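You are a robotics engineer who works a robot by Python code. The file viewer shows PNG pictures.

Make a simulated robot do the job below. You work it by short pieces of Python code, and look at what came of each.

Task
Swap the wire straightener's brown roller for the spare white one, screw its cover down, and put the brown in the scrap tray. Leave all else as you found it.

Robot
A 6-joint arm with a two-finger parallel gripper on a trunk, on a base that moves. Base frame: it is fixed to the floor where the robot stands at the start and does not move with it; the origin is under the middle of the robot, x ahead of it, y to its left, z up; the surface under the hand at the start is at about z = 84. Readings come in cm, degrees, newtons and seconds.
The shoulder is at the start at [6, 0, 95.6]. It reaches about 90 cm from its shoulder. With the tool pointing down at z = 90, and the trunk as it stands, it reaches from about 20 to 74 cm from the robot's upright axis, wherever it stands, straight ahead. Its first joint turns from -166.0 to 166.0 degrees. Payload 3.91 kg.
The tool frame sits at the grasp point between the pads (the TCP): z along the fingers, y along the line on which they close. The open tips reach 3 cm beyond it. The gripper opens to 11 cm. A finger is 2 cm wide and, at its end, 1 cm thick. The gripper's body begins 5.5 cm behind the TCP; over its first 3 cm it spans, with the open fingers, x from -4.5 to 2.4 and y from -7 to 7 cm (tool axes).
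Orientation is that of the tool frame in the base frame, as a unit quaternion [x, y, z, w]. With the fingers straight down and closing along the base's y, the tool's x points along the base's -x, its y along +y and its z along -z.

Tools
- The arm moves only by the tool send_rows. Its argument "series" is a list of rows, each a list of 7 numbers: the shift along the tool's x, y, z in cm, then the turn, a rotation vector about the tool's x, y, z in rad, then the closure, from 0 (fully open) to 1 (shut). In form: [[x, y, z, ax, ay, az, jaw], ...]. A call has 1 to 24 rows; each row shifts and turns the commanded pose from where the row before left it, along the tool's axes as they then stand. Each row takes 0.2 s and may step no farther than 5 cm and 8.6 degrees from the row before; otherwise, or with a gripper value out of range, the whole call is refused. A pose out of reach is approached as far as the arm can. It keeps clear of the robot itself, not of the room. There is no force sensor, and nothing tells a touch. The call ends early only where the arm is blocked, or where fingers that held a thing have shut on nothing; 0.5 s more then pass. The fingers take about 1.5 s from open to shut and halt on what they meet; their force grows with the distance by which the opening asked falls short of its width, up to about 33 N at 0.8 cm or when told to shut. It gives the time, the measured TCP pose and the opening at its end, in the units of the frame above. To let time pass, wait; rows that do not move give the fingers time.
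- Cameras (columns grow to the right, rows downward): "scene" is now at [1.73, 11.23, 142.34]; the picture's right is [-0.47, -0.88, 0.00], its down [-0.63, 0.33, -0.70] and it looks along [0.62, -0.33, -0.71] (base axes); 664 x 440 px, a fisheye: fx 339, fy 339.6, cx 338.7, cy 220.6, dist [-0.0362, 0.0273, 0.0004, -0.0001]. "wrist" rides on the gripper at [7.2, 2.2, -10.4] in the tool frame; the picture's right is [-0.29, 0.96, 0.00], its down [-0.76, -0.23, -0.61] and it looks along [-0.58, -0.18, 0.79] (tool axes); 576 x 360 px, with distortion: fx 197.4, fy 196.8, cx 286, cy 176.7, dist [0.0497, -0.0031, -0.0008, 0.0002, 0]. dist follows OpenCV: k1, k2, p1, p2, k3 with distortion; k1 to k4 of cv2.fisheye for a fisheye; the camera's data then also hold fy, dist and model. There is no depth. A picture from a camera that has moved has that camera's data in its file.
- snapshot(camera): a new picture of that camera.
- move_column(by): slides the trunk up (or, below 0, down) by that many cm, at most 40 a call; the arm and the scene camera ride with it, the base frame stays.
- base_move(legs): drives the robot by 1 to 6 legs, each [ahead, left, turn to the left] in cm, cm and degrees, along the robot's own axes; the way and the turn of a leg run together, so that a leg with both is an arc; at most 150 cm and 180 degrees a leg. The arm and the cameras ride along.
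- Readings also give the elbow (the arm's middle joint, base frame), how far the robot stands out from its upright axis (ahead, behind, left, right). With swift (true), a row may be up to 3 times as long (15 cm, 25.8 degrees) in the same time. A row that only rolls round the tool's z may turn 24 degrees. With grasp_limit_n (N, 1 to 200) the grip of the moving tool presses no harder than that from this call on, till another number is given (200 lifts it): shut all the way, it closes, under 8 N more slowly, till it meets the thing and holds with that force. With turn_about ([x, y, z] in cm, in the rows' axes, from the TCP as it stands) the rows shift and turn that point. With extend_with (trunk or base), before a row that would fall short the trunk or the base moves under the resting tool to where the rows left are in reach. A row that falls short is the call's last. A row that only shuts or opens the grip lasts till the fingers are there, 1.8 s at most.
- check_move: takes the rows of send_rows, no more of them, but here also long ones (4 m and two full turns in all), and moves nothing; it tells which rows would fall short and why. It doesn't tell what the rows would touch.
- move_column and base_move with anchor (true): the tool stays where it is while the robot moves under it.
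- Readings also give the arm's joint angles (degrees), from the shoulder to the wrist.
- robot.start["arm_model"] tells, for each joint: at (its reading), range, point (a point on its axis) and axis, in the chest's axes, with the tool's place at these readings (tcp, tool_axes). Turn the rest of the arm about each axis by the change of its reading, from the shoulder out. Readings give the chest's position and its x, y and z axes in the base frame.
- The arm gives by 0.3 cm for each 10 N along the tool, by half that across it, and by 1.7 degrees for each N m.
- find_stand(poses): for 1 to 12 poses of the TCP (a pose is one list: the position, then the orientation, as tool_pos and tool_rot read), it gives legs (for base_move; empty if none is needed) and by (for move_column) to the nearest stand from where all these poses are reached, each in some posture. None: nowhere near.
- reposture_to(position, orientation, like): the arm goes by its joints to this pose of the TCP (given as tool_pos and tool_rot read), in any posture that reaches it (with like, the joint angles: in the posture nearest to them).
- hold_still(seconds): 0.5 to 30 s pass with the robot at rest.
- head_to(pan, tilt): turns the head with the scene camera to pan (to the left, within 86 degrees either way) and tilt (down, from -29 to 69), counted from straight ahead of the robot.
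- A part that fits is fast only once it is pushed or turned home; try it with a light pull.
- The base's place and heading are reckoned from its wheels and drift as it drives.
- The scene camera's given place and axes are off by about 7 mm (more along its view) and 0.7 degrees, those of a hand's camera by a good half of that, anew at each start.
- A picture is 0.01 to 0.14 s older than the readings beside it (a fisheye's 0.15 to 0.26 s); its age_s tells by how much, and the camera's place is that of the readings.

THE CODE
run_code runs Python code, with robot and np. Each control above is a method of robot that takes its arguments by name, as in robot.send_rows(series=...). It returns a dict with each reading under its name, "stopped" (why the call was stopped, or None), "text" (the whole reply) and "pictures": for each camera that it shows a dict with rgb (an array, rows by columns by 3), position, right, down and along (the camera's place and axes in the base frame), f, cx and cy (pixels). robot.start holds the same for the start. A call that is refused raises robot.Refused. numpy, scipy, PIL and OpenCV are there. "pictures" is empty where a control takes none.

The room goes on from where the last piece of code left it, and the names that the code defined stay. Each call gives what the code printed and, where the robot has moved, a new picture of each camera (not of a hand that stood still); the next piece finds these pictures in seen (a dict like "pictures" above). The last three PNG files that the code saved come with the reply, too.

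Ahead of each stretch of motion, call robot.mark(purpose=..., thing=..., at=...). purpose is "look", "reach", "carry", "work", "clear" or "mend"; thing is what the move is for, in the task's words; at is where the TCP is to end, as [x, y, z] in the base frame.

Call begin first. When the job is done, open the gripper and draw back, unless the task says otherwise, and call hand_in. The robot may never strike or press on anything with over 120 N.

Request:
begin()

```text
The code runs in /workdir/runs/start0.
time_s: 0.0
tool_pos: [44.02, -12.14, 102.21]
tool_rot: [0.0, 1.0, 0.0, 0.0]
grip_width: 11.0
joint angles: [17.8, 16.1, 0.0, 83.8, 0.0, 80.1, -17.8]
elbow: [12.81, -2.21, 131.37]
trunk travel left (down, up): [-39.6, 19.4]
robot x, y, heading: [-0.25, -0.14, -0.1]
stands out: [48.8, 29.6, 29.6, 29.6]
chest position: [-0.06, -0.08, 95.63]
chest axes: [[1.0, 0.0, -0.0004], [0.0, 1.0, -0.0002], [0.0004, 0.0002, 1.0]]
head pan, tilt: [-28.0, 45.3]
at 0 s; pictures: scene, wrist
```

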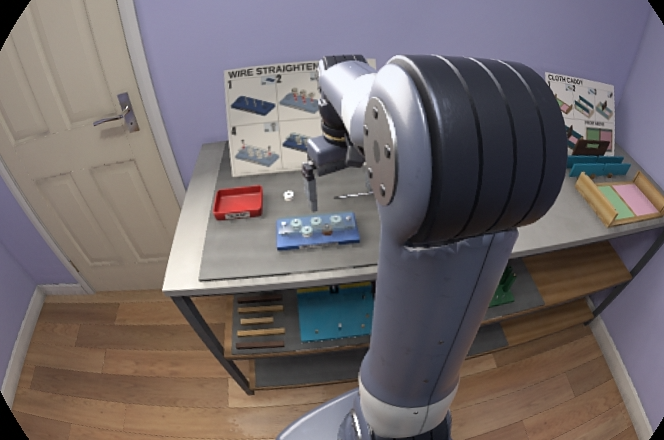

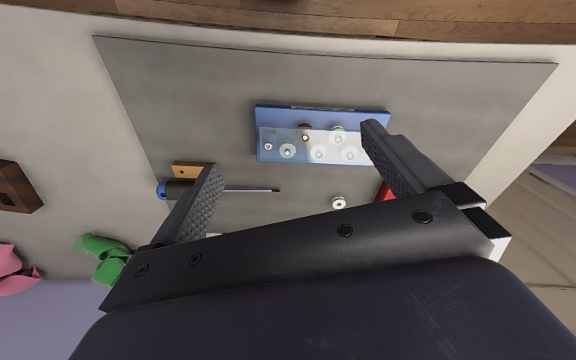

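```python
from PIL import Image
import cv2, json
print(robot.start.keys())
print(robot.start['arm_model'])
P=robot.start['pictures']
for k,v in P.items():
    print(k,{a:b for a,b in v.items() if a!='rgb'})
def crop(p,box,s,name):
    im=Image.fromarray(np.asarray(p['rgb']).astype(np.uint8)).crop(box)
    im=im.resize((int(im.width*s),int(im.height*s)),Image.BICUBIC); im.save(name)
crop(P['scene'],(200,160,400,280),6,'a.png')
crop(P['scene'],(215,50,385,185),7,'b.png')
crop(P['wrist'],(140,85,420,245),5,'c.png')
```

```text
dict_keys(['stopped', 'text', 'time_s', 'tool_pos', 'tool_rot', 'grip_width', 'joint angles', 'elbow', 'trunk travel left (down, up)', 'robot x, y, heading', 'stands out', 'chest position', 'chest axes', 'head pan, tilt', 'pictures', 'arm_model'])
{'at': [17.77, 16.14, 0.0, 83.75, 0.0, 80.11, -17.77], 'range': [[-164.0, 164.0], [-84.0, 118.0], [0.0, 0.0], [2.0, 152.0], [-164.0, 164.0], [-115.0, 115.0], [-172.0, 172.0]], 'point': [[5.96, -0.02, -16.54], [5.96, -0.02, 0.02], [8.84, -0.95, 10.51], [12.83, -2.24, 35.82], [22.43, -5.31, 31.02], [43.87, -12.18, 27.1], [43.87, -12.18, 20.1]], 'axis': [[0.0004, 0.0002, -1.0], [0.3052, 0.9523, 0.0003], [0.0, 0.0, 0.0], [0.3052, 0.9523, 0.0003], [0.9382, -0.3006, -0.1714], [0.3052, 0.9523, 0.0003], [0.0004, 0.0002, -1.0]], 'slides': [False, False, False, False, False, False, False], 'tcp': [43.88, -12.17, 6.6], 'tool_axes': [[-1.0, -0.0001, -0.0004], [-0.0001, 1.0, 0.0002], [0.0004, 0.0002, -1.0]]}
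scene {'position': array([  1.73,  11.23, 142.34]), 'right': array([-4.697e-01, -8.828e-01,  4.000e-04]), 'down': array([-0.6282,  0.3339, -0.7027]), 'along': array([ 0.6203, -0.3303, -0.7115]), 'f': 339.0, 'cx': 338.7, 'cy': 220.6, 'fy': 339.6, 'dist': array([-0.0362,  0.0273,  0.0004, -0.0001]), 'model': 'fisheye', 'age_s': 0.239}
wrist {'position': array([ 36.66, -10.01, 112.66]), 'right': array([2.912e-01, 9.567e-01, 5.000e-04]), 'down': array([ 0.7605, -0.2318,  0.6065]), 'along': array([ 0.5803, -0.1763, -0.795 ]), 'f': 197.4, 'cx': 286.0, 'cy': 176.7, 'fy': 196.8, 'dist': array([ 0.0497, -0.0031, -0.0008,  0.0002,  0.    ]), 'model': 'radial', 'age_s': 0.022}
at 0 s; pictures: a.png, b.png, c.png
```

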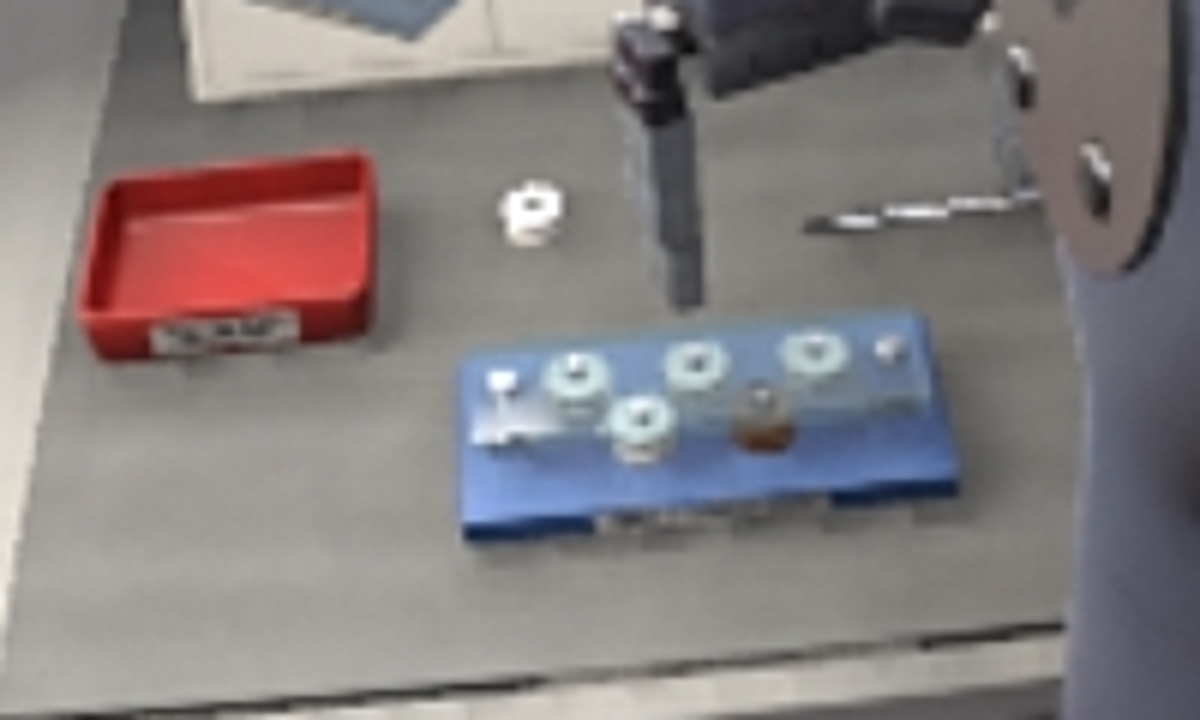

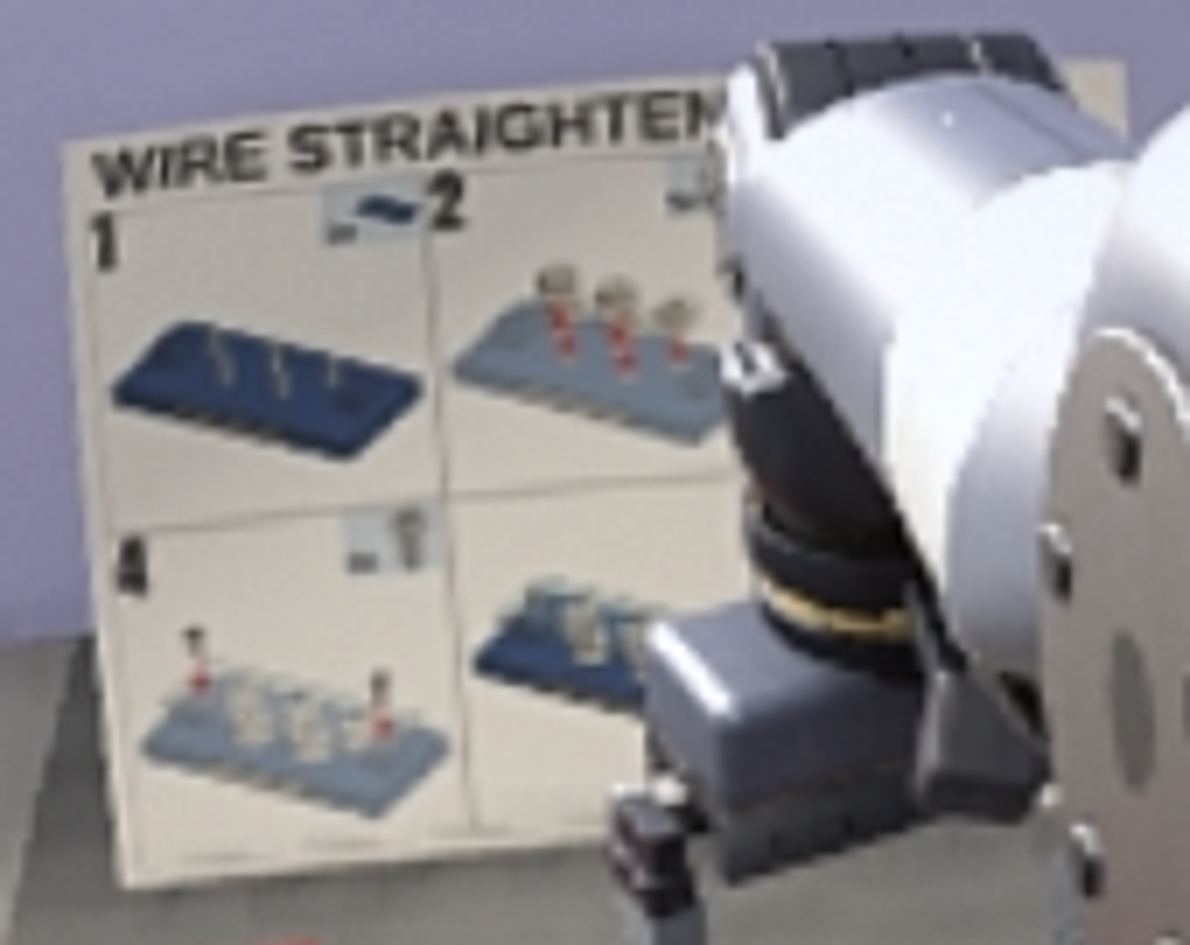

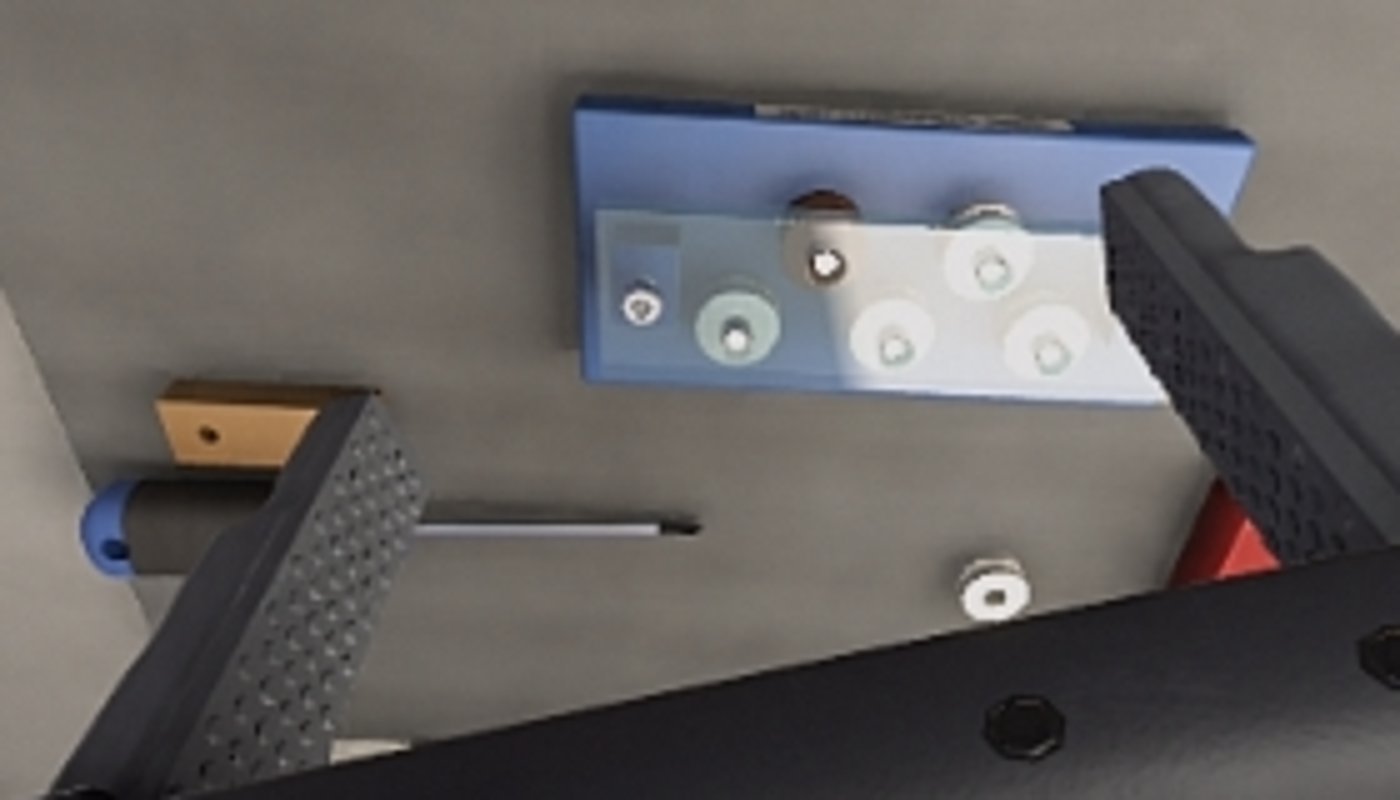

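```python
from scipy.spatial.transform import Rotation as Rot, Slerp
from scipy.optimize import least_squares
np.set_printoptions(precision=3,suppress=True,linewidth=150)
def Kmat(p): return np.array([[p['f'],0,p['cx']],[0,p['fy'],p['cy']],[0,0,1.]])
def Rc(p):
    M=np.array([p['right'],p['down'],p['along']],float).T
    u,s,vt=np.linalg.svd(M); return u@vt
def ray(p,uv):
    uv=np.array(uv,float).reshape(-1,1,2)
    if p['model']=='fisheye': n=cv2.fisheye.undistortPoints(uv,Kmat(p),np.array(p['dist'],float))
    else: n=cv2.undistortPointsIter(uv,Kmat(p),np.array(p['dist'],float),None,None,(3,50,1e-9))
    n=n.reshape(-1,2); d=np.c_[n,np.ones(len(n))]@Rc(p).T
    d/=np.linalg.norm(d,axis=1)[:,None]
    return d if len(d)>1 else d[0]
def proj(p,X):
    X=np.array(X,float); one=X.ndim==1
    c=(X.reshape(-1,3)-p['position'])@Rc(p)
    x=c[:,0]/c[:,2]; y=c[:,1]/c[:,2]; k=p['dist']
    if p['model']=='fisheye':
        r=np.hypot(x,y)+1e-12; t=np.arctan(r); td=t*(1+k[0]*t**2+k[1]*t**4+k[2]*t**6+k[3]*t**8); xd=x*td/r; yd=y*td/r
    else:
        r2=x*x+y*y; s=1+k[0]*r2+k[1]*r2**2+k[4]*r2**3
        xd=x*s+2*k[2]*x*y+k[3]*(r2+2*x*x); yd=y*s+k[2]*(r2+2*y*y)+2*k[3]*x*y
        xd=np.where(r2>6,1e4,xd)
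    o=np.c_[p['f']*xd+p['cx'],p['fy']*yd+p['cy']]
    o[c[:,2]<=0]=-1e4
    return o[0] if one else o
def onz(p,uv,z):
    d=ray(p,uv); o=np.array(p['position'])
    return o+d*((z-o[2])/d[...,2])[...,None]
def tri(obs):
    A=np.zeros((3,3));b=np.zeros(3)
    for p,uv in obs:
        d=ray(p,uv);M=np.eye(3)-np.outer(d,d);A+=M;b+=M@p['position']
    X=np.linalg.solve(A,b)
    return X,[np.round(proj(p,X)-uv,1) for p,uv in obs]
def ortho(p,xr,yr,z,s,name=None,grid=5):
    xs=np.arange(xr[1],xr[0],-1/s); ys=np.arange(yr[1],yr[0],-1/s)
    YY,XX=np.meshgrid(ys,xs)
    uv=proj(p,np.c_[XX.ravel(),YY.ravel(),np.full(XX.size,z)]).astype(np.float32)
    im=cv2.remap(np.asarray(p['rgb']).astype(np.uint8),uv[:,0].reshape(XX.shape),uv[:,1].reshape(XX.shape),cv2.INTER_CUBIC)
    if grid:
        for x in np.arange(np.ceil(xr[0]/grid)*grid,xr[1],grid):
            r=int(round((xr[1]-x)*s)); cv2.putText(im,'%g'%x,(0,r),0,0.45,(255,255,0),1)
            for y in np.arange(np.ceil(yr[0]/grid)*grid,yr[1],grid):
                c=int(round((yr[1]-y)*s)); cv2.drawMarker(im,(c,r),(255,255,0),0,5)
        for y in np.arange(np.ceil(yr[0]/grid)*grid,yr[1],grid):
            c=int(round((yr[1]-y)*s)); cv2.putText(im,'%g'%y,(c,12),0,0.45,(255,255,0),1)
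    if name: Image.fromarray(im).save(name)
    return im
S0,W0=P['scene'],P['wrist']
def c2p(c,box,s): return (np.array(c,float)+0.5)/s-0.5+np.array(box[:2])
sa=lambda *c:c2p(c,(200,160),6); wc=lambda *c:c2p(c,(140,85),5)
for n,a,b in [('spare',sa(533,205),wc(994,596)),('screwR',sa(890,348),wc(641,306)),('brownpin',sa(762,397),wc(825,264)),('pinR',sa(815,350),wc(736,340)),('pinM',sa(696,362),wc(896,346)),('pinL',sa(575,368),wc(1051,355)),('pinFL',sa(642,415),wc(993,270)),('cornerNR',sa(958,477),wc(574,110)),('cornerNL',sa(462,525),wc(1256,143))]:
    print(n,*tri([(S0,a),(W0,b)]))
ortho(W0,(25,75),(-50,20),84,16,'a.png'); ortho(S0,(25,75),(-50,20),84,16,'b.png')
```

```text
spare [65.981 -8.281 85.383] [array([0.1, 0.3]), array([0.2, 0.4])]
screwR [ 48.519 -16.137  88.46 ] [array([0.4, 0. ]), array([0.6, 0.2])]
brownpin [ 49.188 -11.057  87.643] [array([0.3, 0.1]), array([0.5, 0.3])]
pinR [ 51.147 -14.255  86.92 ] [array([0.1, 0. ]), array([0.2, 0.1])]
pinM [52.495 -9.76  87.238] [array([-0.1, -0.1]), array([-0.2, -0.2])]
pinL [54.022 -5.443 87.537] [array([0.1, 0.1]), array([0.1, 0.2])]
pinFL [50.744 -6.717 87.444] [array([-0.1, -0.1]), array([-0.2, -0.2])]
cornerNR [ 43.789 -16.49   85.716] [array([ 0.5, -0. ]), array([0.8, 0.1])]
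cornerNL [50.201  0.875 85.676] [array([0.3, 0.3]), array([0.5, 0.6])]
at 0 s; pictures: a.png, b.png
```

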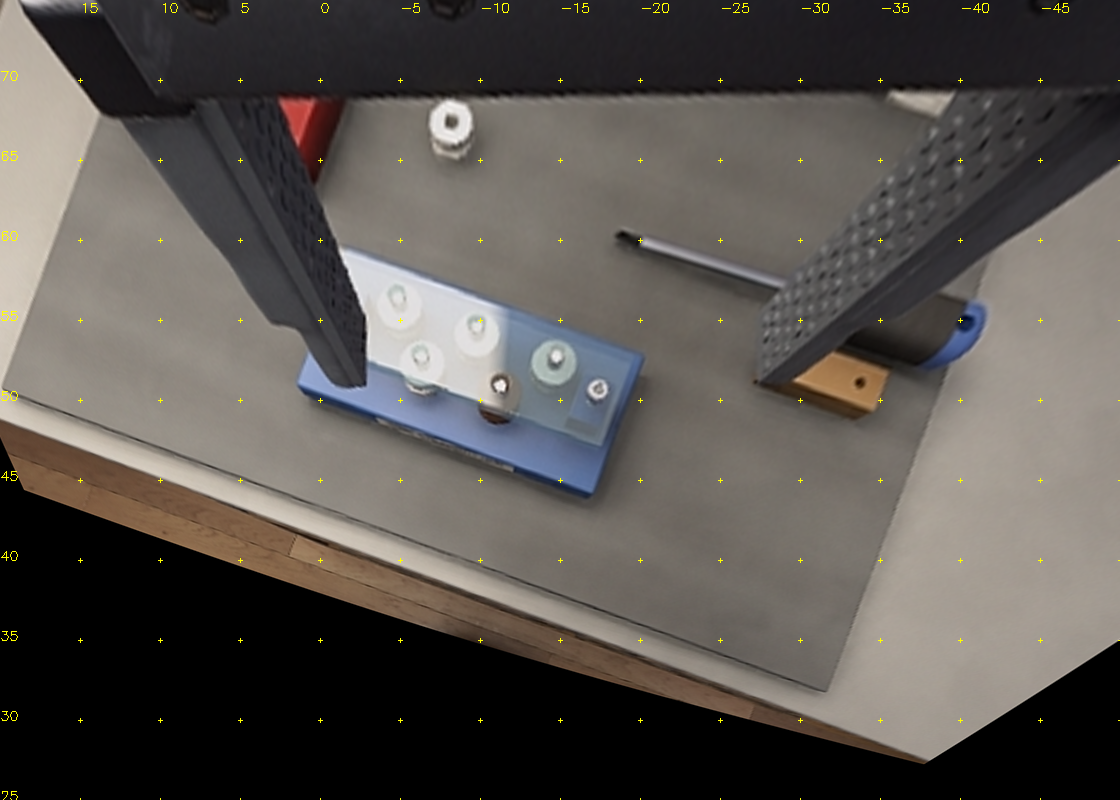

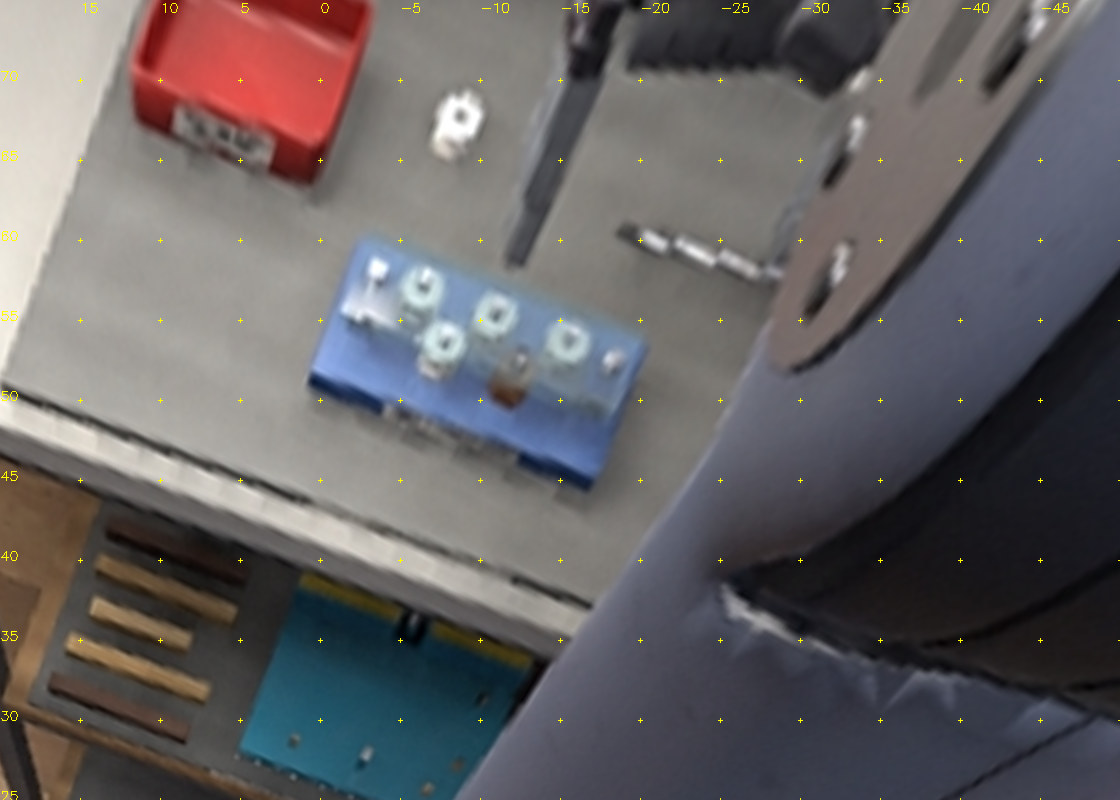

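```python
import pickle
R0=Rot.from_quat([0,1,0,0])
def Rz(d): return Rot.from_euler('z',d,degrees=True)
def down(yaw): return Rz(yaw)*R0
class St: pass
st=St(); st.p=np.array([43.88,-12.17,102.23]); st.R=R0; st.j=0.0; st.last=robot.start
LOG=[]; PICS={}
def jaw(w): return float(np.clip(1-w/11.0,0,1))
def rows_from(poses,p=None,R=None):
    p=st.p if p is None else p; R=st.R if R is None else R; rows=[]
    for (q,Q,j) in poses:
        rows.append([*map(float,R.inv().apply(q-p)),*map(float,(R.inv()*Q).as_rotvec()),float(j)]); p,R=q,Q
    return rows
def seg(p0,Ra,j0,p1,Rb,j1,v=4.0,w=8.0,n=None):
    p1=np.array(p1,float); rv=(Ra.inv()*Rb).as_rotvec()
    if n is None: n=int(max(1,np.ceil(np.linalg.norm(p1-p0)/v-1e-9),np.ceil(np.degrees(np.linalg.norm(rv))/w-1e-9)))
    return [(p0+(p1-p0)*t,Ra*Rot.from_rotvec(rv*t),j0+(j1-j0)*t) for t in np.arange(1,n+1)/n]
def path(*wps):
    p,R,j=st.p,st.R,st.j; out=[]
    for w in wps:
        q=np.array(w.get('p',p),float);Q=w.get('R',R);k=w.get('j',j)
        out+=seg(p,R,j,q,Q,k,w.get('v',4.0),w.get('w',8.0),w.get('n')); p,R,j=q,Q,k
    return out
def report(r):
    e=np.array(r['tool_pos'])-st.p; er=np.degrees((Rot.from_quat(r['tool_rot'])*st.R.inv()).as_rotvec())
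    print('t',r['time_s'],'cmd',st.p,'err',e,'roterr',er,'w',r['grip_width'],'q',r['joint angles'],'stopped',r['stopped'])
def run(poses,quiet=False,**kw):
    for i in range(0,len(poses),24):
        ch=poses[i:i+24]
        r=robot.send_rows(series=rows_from(ch),**kw); st.last=r
        st.p,st.R,st.j=ch[-1]
        LOG.append((st.p.copy(),st.R,{k:v for k,v in r.items() if k!='pictures'}))
        if r['stopped']:
            print('STOPPED',r['text']); report(r)
            st.p=np.array(r['tool_pos'],float); st.R=Rot.from_quat(r['tool_rot']); return r
    if not quiet: report(r)
    return r
def snap(name,cam='wrist'):
    r=robot.snapshot(camera=cam); p=r['pictures'][cam]; p=dict(p); p['cmd']=(st.p.copy(),st.R); p['meas']=(np.array(st.last['tool_pos']),Rot.from_quat(st.last['tool_rot'])); p['w']=st.last['grip_width']; PICS[name]=p
    return p
W0=dict(W0); W0['cmd']=(st.p.copy(),st.R); W0['meas']=(np.array(robot.start['tool_pos']),R0); PICS['W0']=W0
ua=np.array([np.cos(np.radians(-20)),np.sin(np.radians(-20)),0]); uu=np.array([-ua[1],ua[0],0]); ez=np.array([0,0,1.])
C=np.array([51.5,-9.2,0])
tgt=C+ua*4.0-uu*2.2+ez*94
print(tgt)
robot.mark(purpose='look',thing="wire straightener's cover screws",at=tgt.tolist())
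r=run(path(dict(p=tgt,R=down(-20),v=3)))
print(r['text']); print(r['pictures'].keys())
W1=snap('W1'); print({a:b for a,b in W1.items() if a!='rgb'})
print(st.R.inv().apply(W1['position']-st.p), R0.inv().apply(W0['position']-W0['cmd'][0]))
crop(W1,(140,0,440,170),5,'a.png')
```

```text
[ 54.506 -12.635  94.   ]
t 1.6 cmd [ 54.506 -12.635  94.   ] err [ 0.224 -0.015  0.03 ] roterr [-0.133 -0.093  0.077] w 11.0 q [14.6, 35.9, 0.0, 70.4, 0.0, 73.6, 5.4] stopped None
time_s: 1.6
tool_pos: [54.73, -12.65, 94.03]
tool_rot: [0.173, 0.985, -0.001, 0.001]
grip_width: 11.0
joint angles: [14.6, 35.9, 0.0, 70.4, 0.0, 73.6, 5.4]
elbow: [23.98, -4.59, 127.11]
joints allow a turn about the tool's z of: [160.0, -170.0]
trunk travel left (down, up): [-39.6, 19.4]
robot x, y, heading: [-0.25, -0.14, -0.1]
stands out: [59.6, 29.6, 29.6, 29.6]
chest position: [-0.03, -0.08, 95.63]
chest axes: [[1.0, 0.0, -0.0007], [0.0, 1.0, -0.0002], [0.0007, 0.0002, 1.0]]
head pan, tilt: [-28.0, 45.3]
dict_keys([])
{'position': array([ 48.69,  -8.2 , 104.48]), 'right': array([ 0.6  ,  0.8  , -0.001]), 'down': array([ 0.635, -0.476,  0.608]), 'along': array([ 0.486, -0.365, -0.794]), 'f': 197.4, 'cx': 286.0, 'cy': 176.7, 'fy': 196.8, 'dist': array([ 0.05 , -0.003, -0.001,  0.   ,  0.   ]), 'model': 'radial', 'age_s': 0.037, 'cmd': (array([ 54.506, -12.635,  94.   ]), Rotation.from_matrix(array([[-0.94 ,  0.342,  0.   ],
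                            [ 0.342,  0.94 ,  0.   ],
                            [ 0.   ,  0.   , -1.   ]]))), 'meas': (array([ 54.73, -12.65,  94.03]), Rotation.from_matrix(array([[-0.94 ,  0.341,  0.002],
                            [ 0.341,  0.94 , -0.002],
                            [-0.002, -0.002, -1.   ]]))), 'w': 11.0}
[  6.983   2.179 -10.48 ] [  7.22   2.16 -10.43]
at 2 s; pictures: scene, wrist, a.png
```

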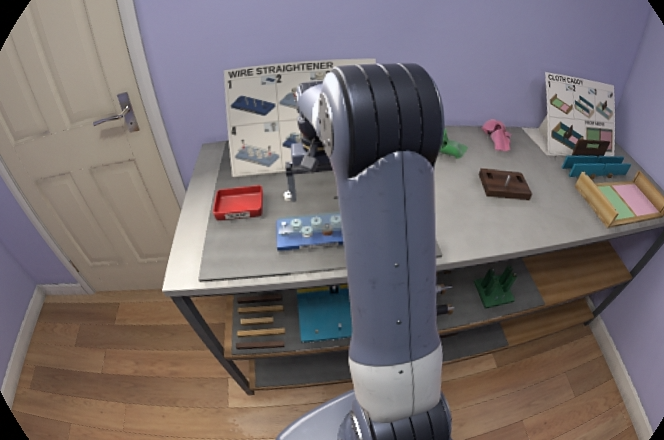

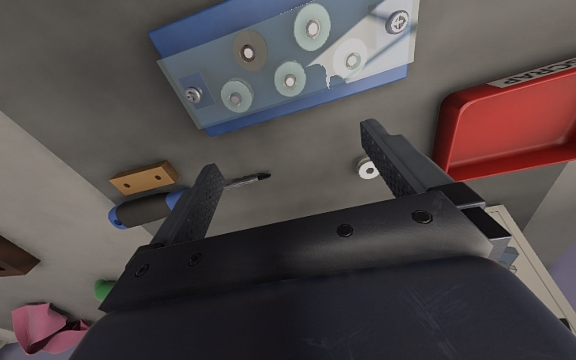

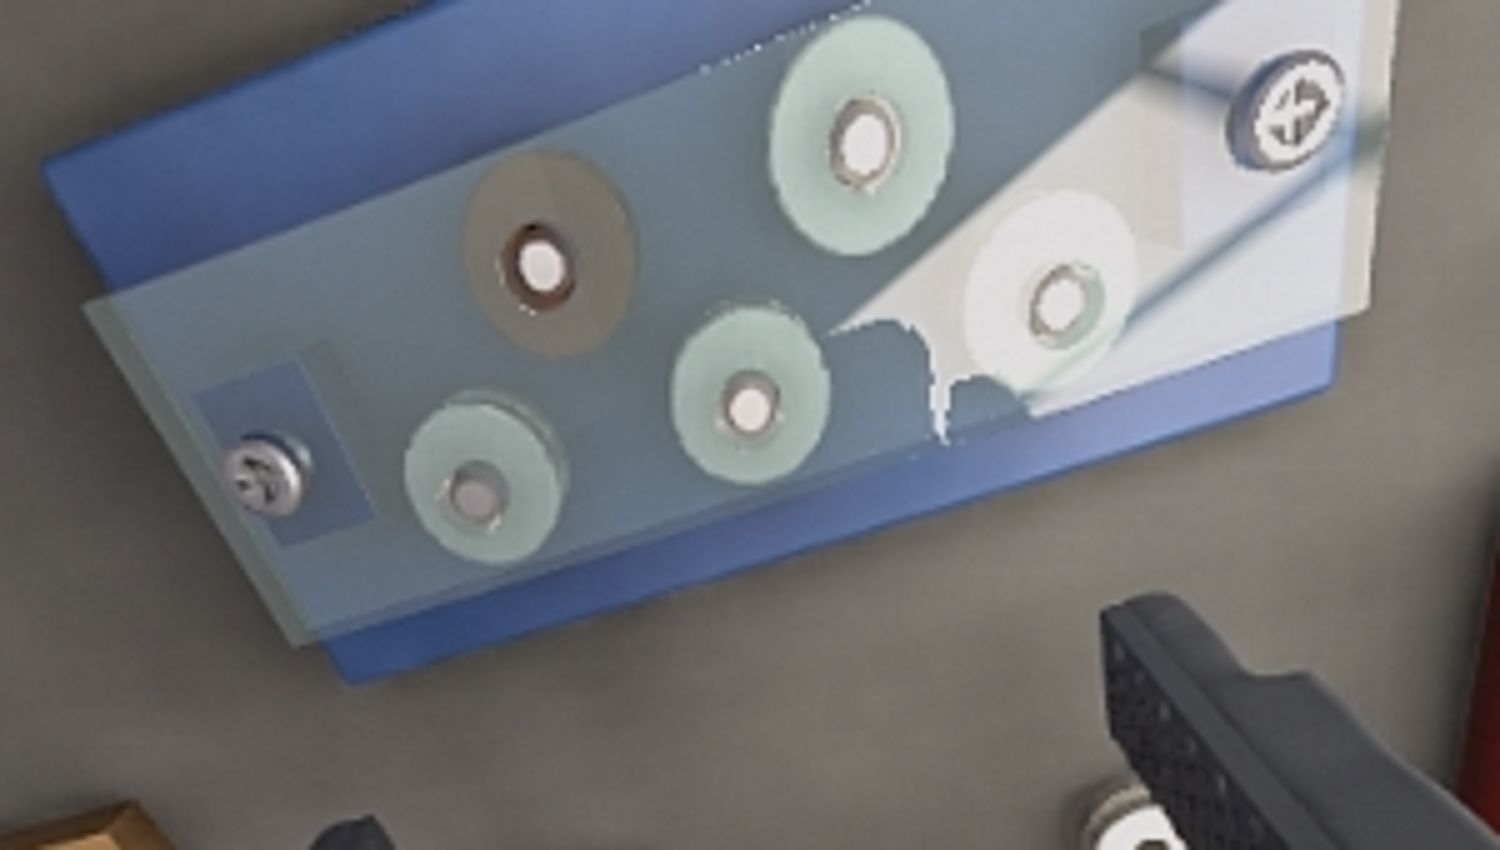

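```python
w1=lambda *c:c2p(c,(140,0),5)
for n,a,b in [('screwR',w1(259,477),wc(641,306)),('brownpin',w1(540,267),wc(825,264)),('pinR',w1(475,497),wc(736,340)),('pinM',w1(749,408),wc(896,346)),('pinL',w1(1063,303),wc(1051,355)),('pinFL',w1(865,144),wc(993,270)),('cornerNR',w1(42,160),wc(574,110)),('cornerFR',w1(350,686),wc(586,384))]:
    print(n,*tri([(W1,a),(W0,b)]))
crop(W1,(90,140,290,250),7,'a.png')
ortho(W1,(42,68),(-45,5),85.5,28,'b.png',grid=2)
def mont(ims,name):
    h=max(i.shape[0] for i in ims); Image.fromarray(np.hstack([np.pad(i,((0,h-i.shape[0]),(0,4),(0,0))) for i in ims])).save(name)
def patch(p,X,h=1.2,s=200,grid=0.5): return ortho(p,(X[0]-h,X[0]+h),(X[1]-h,X[1]+h),X[2],s,None,grid)
a=onz(W1,w1(259,477),88.2);b=onz(W1,w1(1297,110),88.2);print(a,b,np.linalg.norm(a-b))
mont([patch(W1,a),patch(W1,b),patch(W0,a)],'c.png')
```

```text
screwR [ 47.892 -15.931  89.695] [array([ 0.2, -0.6]), array([-0.2,  0.2])]
brownpin [ 48.418 -11.1    89.104] [array([ 0.5, -0.9]), array([-0.4,  0.3])]
pinR [ 49.926 -13.937  89.073] [array([ 0.1, -0.3]), array([-0.1,  0.1])]
pinM [51.365 -9.849 89.165] [array([ 0.8, -1.2]), array([-0.6,  0.4])]
pinL [52.919 -5.81  89.089] [array([ 1. , -0.8]), array([-0.5,  0.1])]
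pinFL [49.914 -6.998 89.011] [array([ 1.3, -1.4]), array([-0.7,  0.3])]
cornerNR [ 43.447 -16.319  86.873] [array([ 0.1, -0.2]), array([-0.1,  0.1])]
cornerFR [ 51.103 -19.056  87.229] [array([-0.,  0.]), array([ 0., -0.])]
[ 47.829 -16.76   88.2  ] [53.048 -2.568 88.2  ] 15.121162141579607
at 2 s; pictures: a.png, b.png, c.png
```

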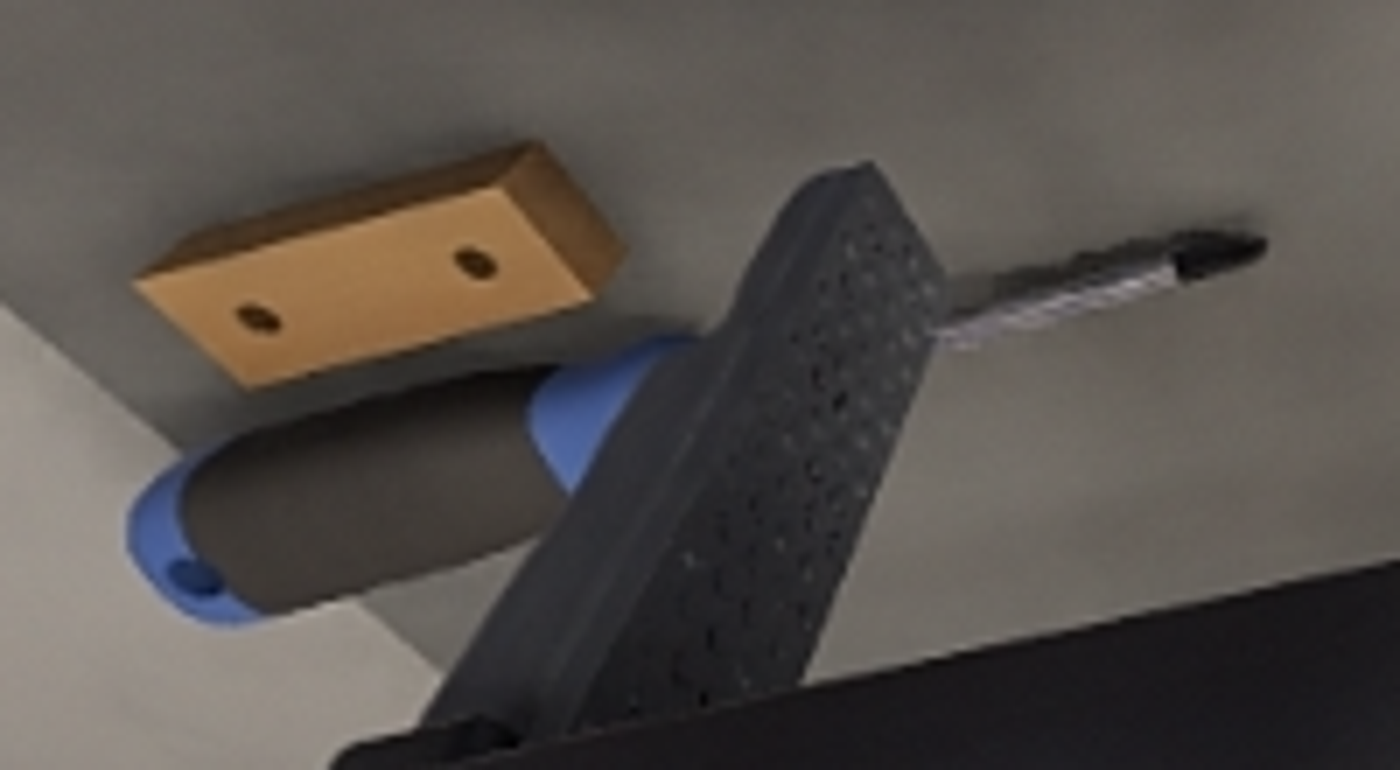

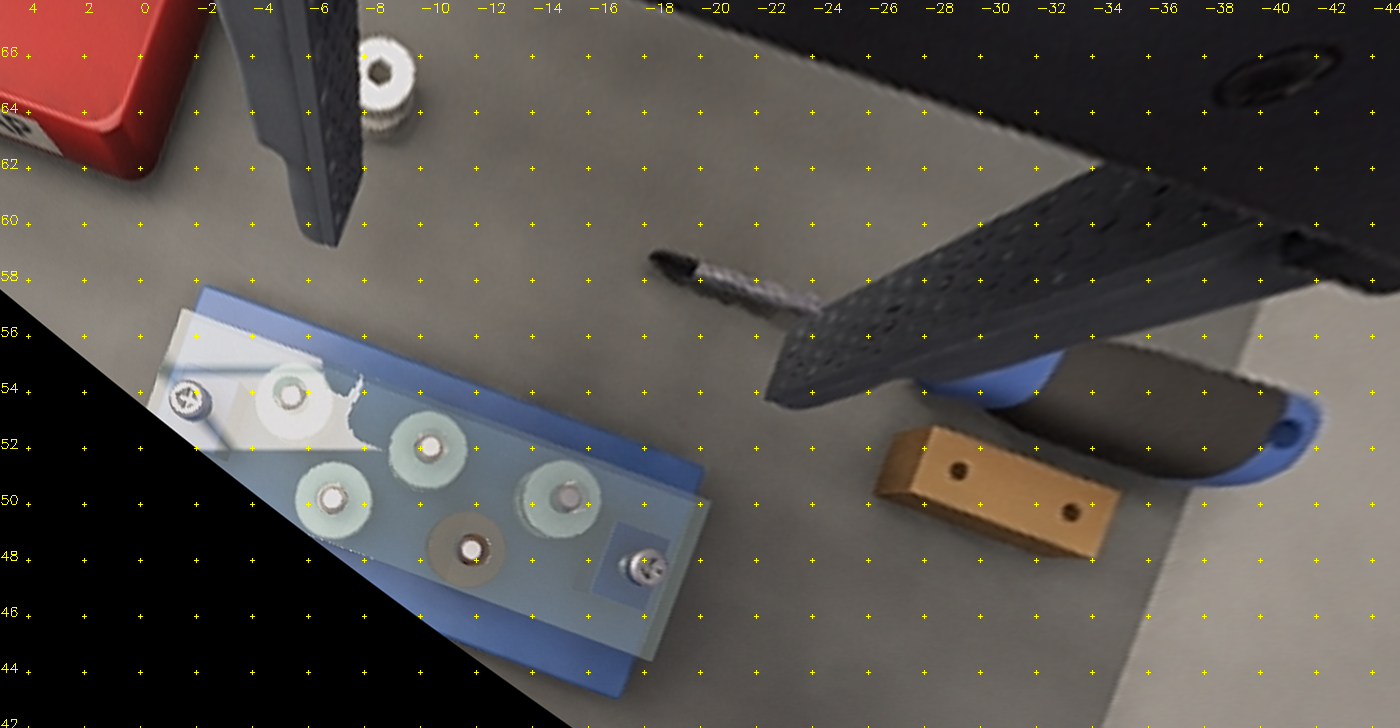

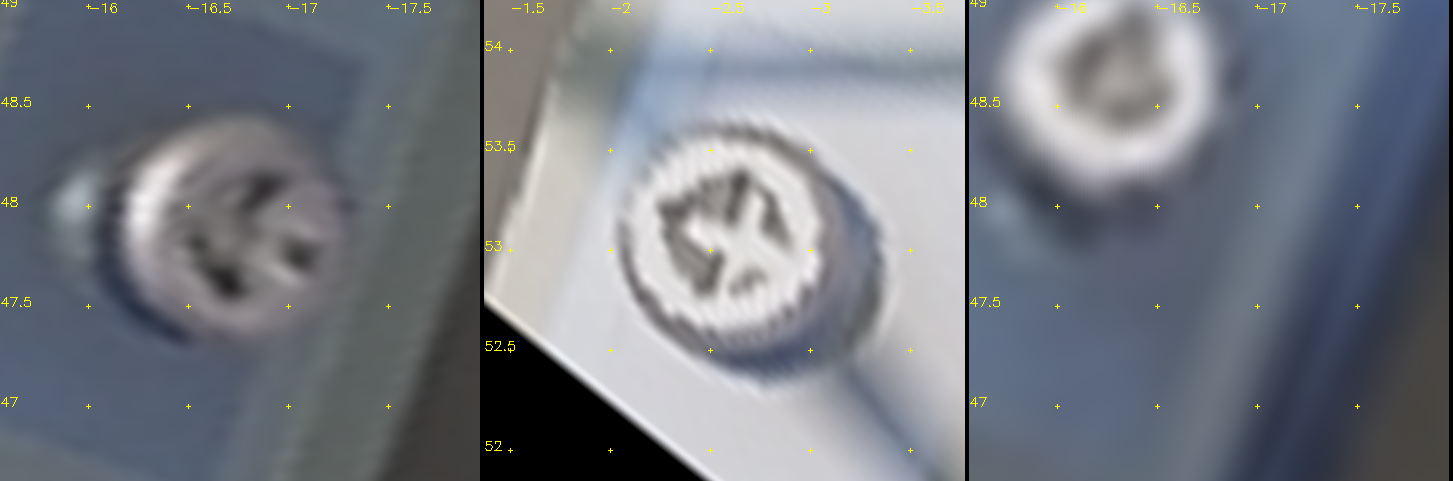

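```python
CAMT=np.array([7.22,2.16,-10.43]); CAMR=R0.inv().as_matrix()@Rc(W0)
def fake(p,R):
    M=R.as_matrix()@CAMR; d=dict(W0); d.update(position=np.array(p)+R.apply(CAMT),right=M[:,0],down=M[:,1],along=M[:,2]); return d
pts={'sR':[47.9,-16,89.5],'sL':[52.7,-3,89.5],'br':[48.4,-11.1,89],'pR':[49.9,-13.9,89],'pL':[52.9,-5.8,89],'FL':[49.9,-7,89],'spare':[64.3,-8.5,87],'tip':[58.8,-18.2,85.5],'h1':[51,-28,87],'h2':[49.6,-31.6,87],'end':[52.3,-39.5,87]}
for p,y in [([54,-13,96],-65),([54,-12,96],-65),([51,-12,96],-110),([53,-13,97],-110),([53,-25,96],-110)]:
    f=fake(p,down(y)); print(p,y,{k:tuple(np.round(proj(f,v)).astype(int).tolist()) for k,v in pts.items()})
print(onz(seen['scene'],(505,183),87),onz(seen['scene'],(482,195),85),onz(seen['scene'],(480,170),87))
```

```text
[54, -13, 96] -65 {'sR': (220, 150), 'sL': (289, -37), 'br': (224, 97), 'pR': (242, 131), 'pL': (285, 27), 'FL': (241, 41), 'spare': (407, 86), 'tip': (318, 160), 'h1': (251, 216), 'h2': (241, 230), 'end': (256, 259)}
[54, -12, 96] -65 {'sR': (220, 159), 'sL': (286, -12), 'br': (224, 109), 'pR': (242, 140), 'pL': (283, 45), 'FL': (242, 57), 'spare': (401, 97), 'tip': (316, 167), 'h1': (251, 220), 'h2': (241, 234), 'end': (256, 262)}
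[51, -12, 96] -110 {'sR': (286, 174), 'sL': (223, 7), 'br': (259, 136), 'pR': (289, 148), 'pL': (256, 48), 'FL': (239, 89), 'spare': (420, -48), 'tip': (380, 116), 'h1': (355, 208), 'h2': (357, 225), 'end': (394, 244)}
[53, -13, 97] -110 {'sR': (266, 172), 'sL': (195, 15), 'br': (238, 135), 'pR': (268, 147), 'pL': (230, 53), 'FL': (216, 91), 'spare': (377, -34), 'tip': (355, 117), 'h1': (337, 205), 'h2': (340, 222), 'end': (377, 240)}
[53, -25, 96] -110 {'sR': (162, 78), 'sL': (1974286, -397), 'br': (97, 0), 'pR': (153, 29), 'pL': (-7, -246), 'FL': (12, -123), 'spare': (1974286, -474), 'tip': (294, -2), 'h1': (288, 151), 'h2': (296, 177), 'end': (345, 204)}
[ 40.922 -63.887  87.   ] [ 41.872 -55.161  85.   ] [ 48.916 -60.96   87.   ]
at 2 s; pictures: none, as the robot has not moved
```

```python
robot.mark(purpose='reach',thing="screwdriver",at=[52,-36,96])
run(path(dict(p=[53.5,-11.5,96],R=down(-65)))); W2=snap('W2')
run(path(dict(p=[52,-12,97.5],R=down(-110)))); W3=snap('W3')
run(path(dict(p=[52,-36,96],R=down(-110),v=4.9))); W4=snap('W4'); S4=snap('S4','scene')
crop(W2,(170,0,450,200),5,'a.png');crop(W3,(170,0,450,200),5,'b.png');crop(W4,(170,0,450,200),5,'c.png')
for k in ['W1','W2','W3','W4']:
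    p=PICS[k]; R=Rot.from_matrix(Rc(p)@CAMR.T); print(k,p['position']-R.apply(CAMT)-p['cmd'][0],np.degrees((R*p['cmd'][1].inv()).as_rotvec()))
```

```text
t 3.7 cmd [ 53.5 -11.5  96. ] err [ 0.26 -0.04 -0.07] roterr [-0.07   0.316  0.066] w 11.0 q [13.5, 33.0, 0.0, 71.6, -0.1, 75.7, 51.5] stopped None
t 5.4 cmd [ 52.  -12.   97.5] err [ 0.02 -0.11 -0.05] roterr [ 0.188  0.131 -0.363] w 11.0 q [14.7, 29.9, 0.0, 73.4, 0.1, 76.7, 95.6] stopped None
t 7.4 cmd [ 52. -36.  96.] err [-0.17  0.14 -0.06] roterr [ 0.094  0.066 -0.044] w 11.0 q [38.1, 47.6, 0.0, 47.4, 0.1, 85.0, 71.9] stopped None
W1 [ 0.239 -0.079  0.062] [-0.105 -0.038  0.035]
W2 [ 0.164  0.039 -0.004] [-0.259  0.426  0.135]
W3 [ 0.051 -0.033  0.169] [-0.05   0.169 -0.273]
W4 [-0.286 -0.066 -0.043] [-0.001  0.091 -0.   ]
at 7 s; pictures: scene, wrist, a.png, b.png, c.png
```

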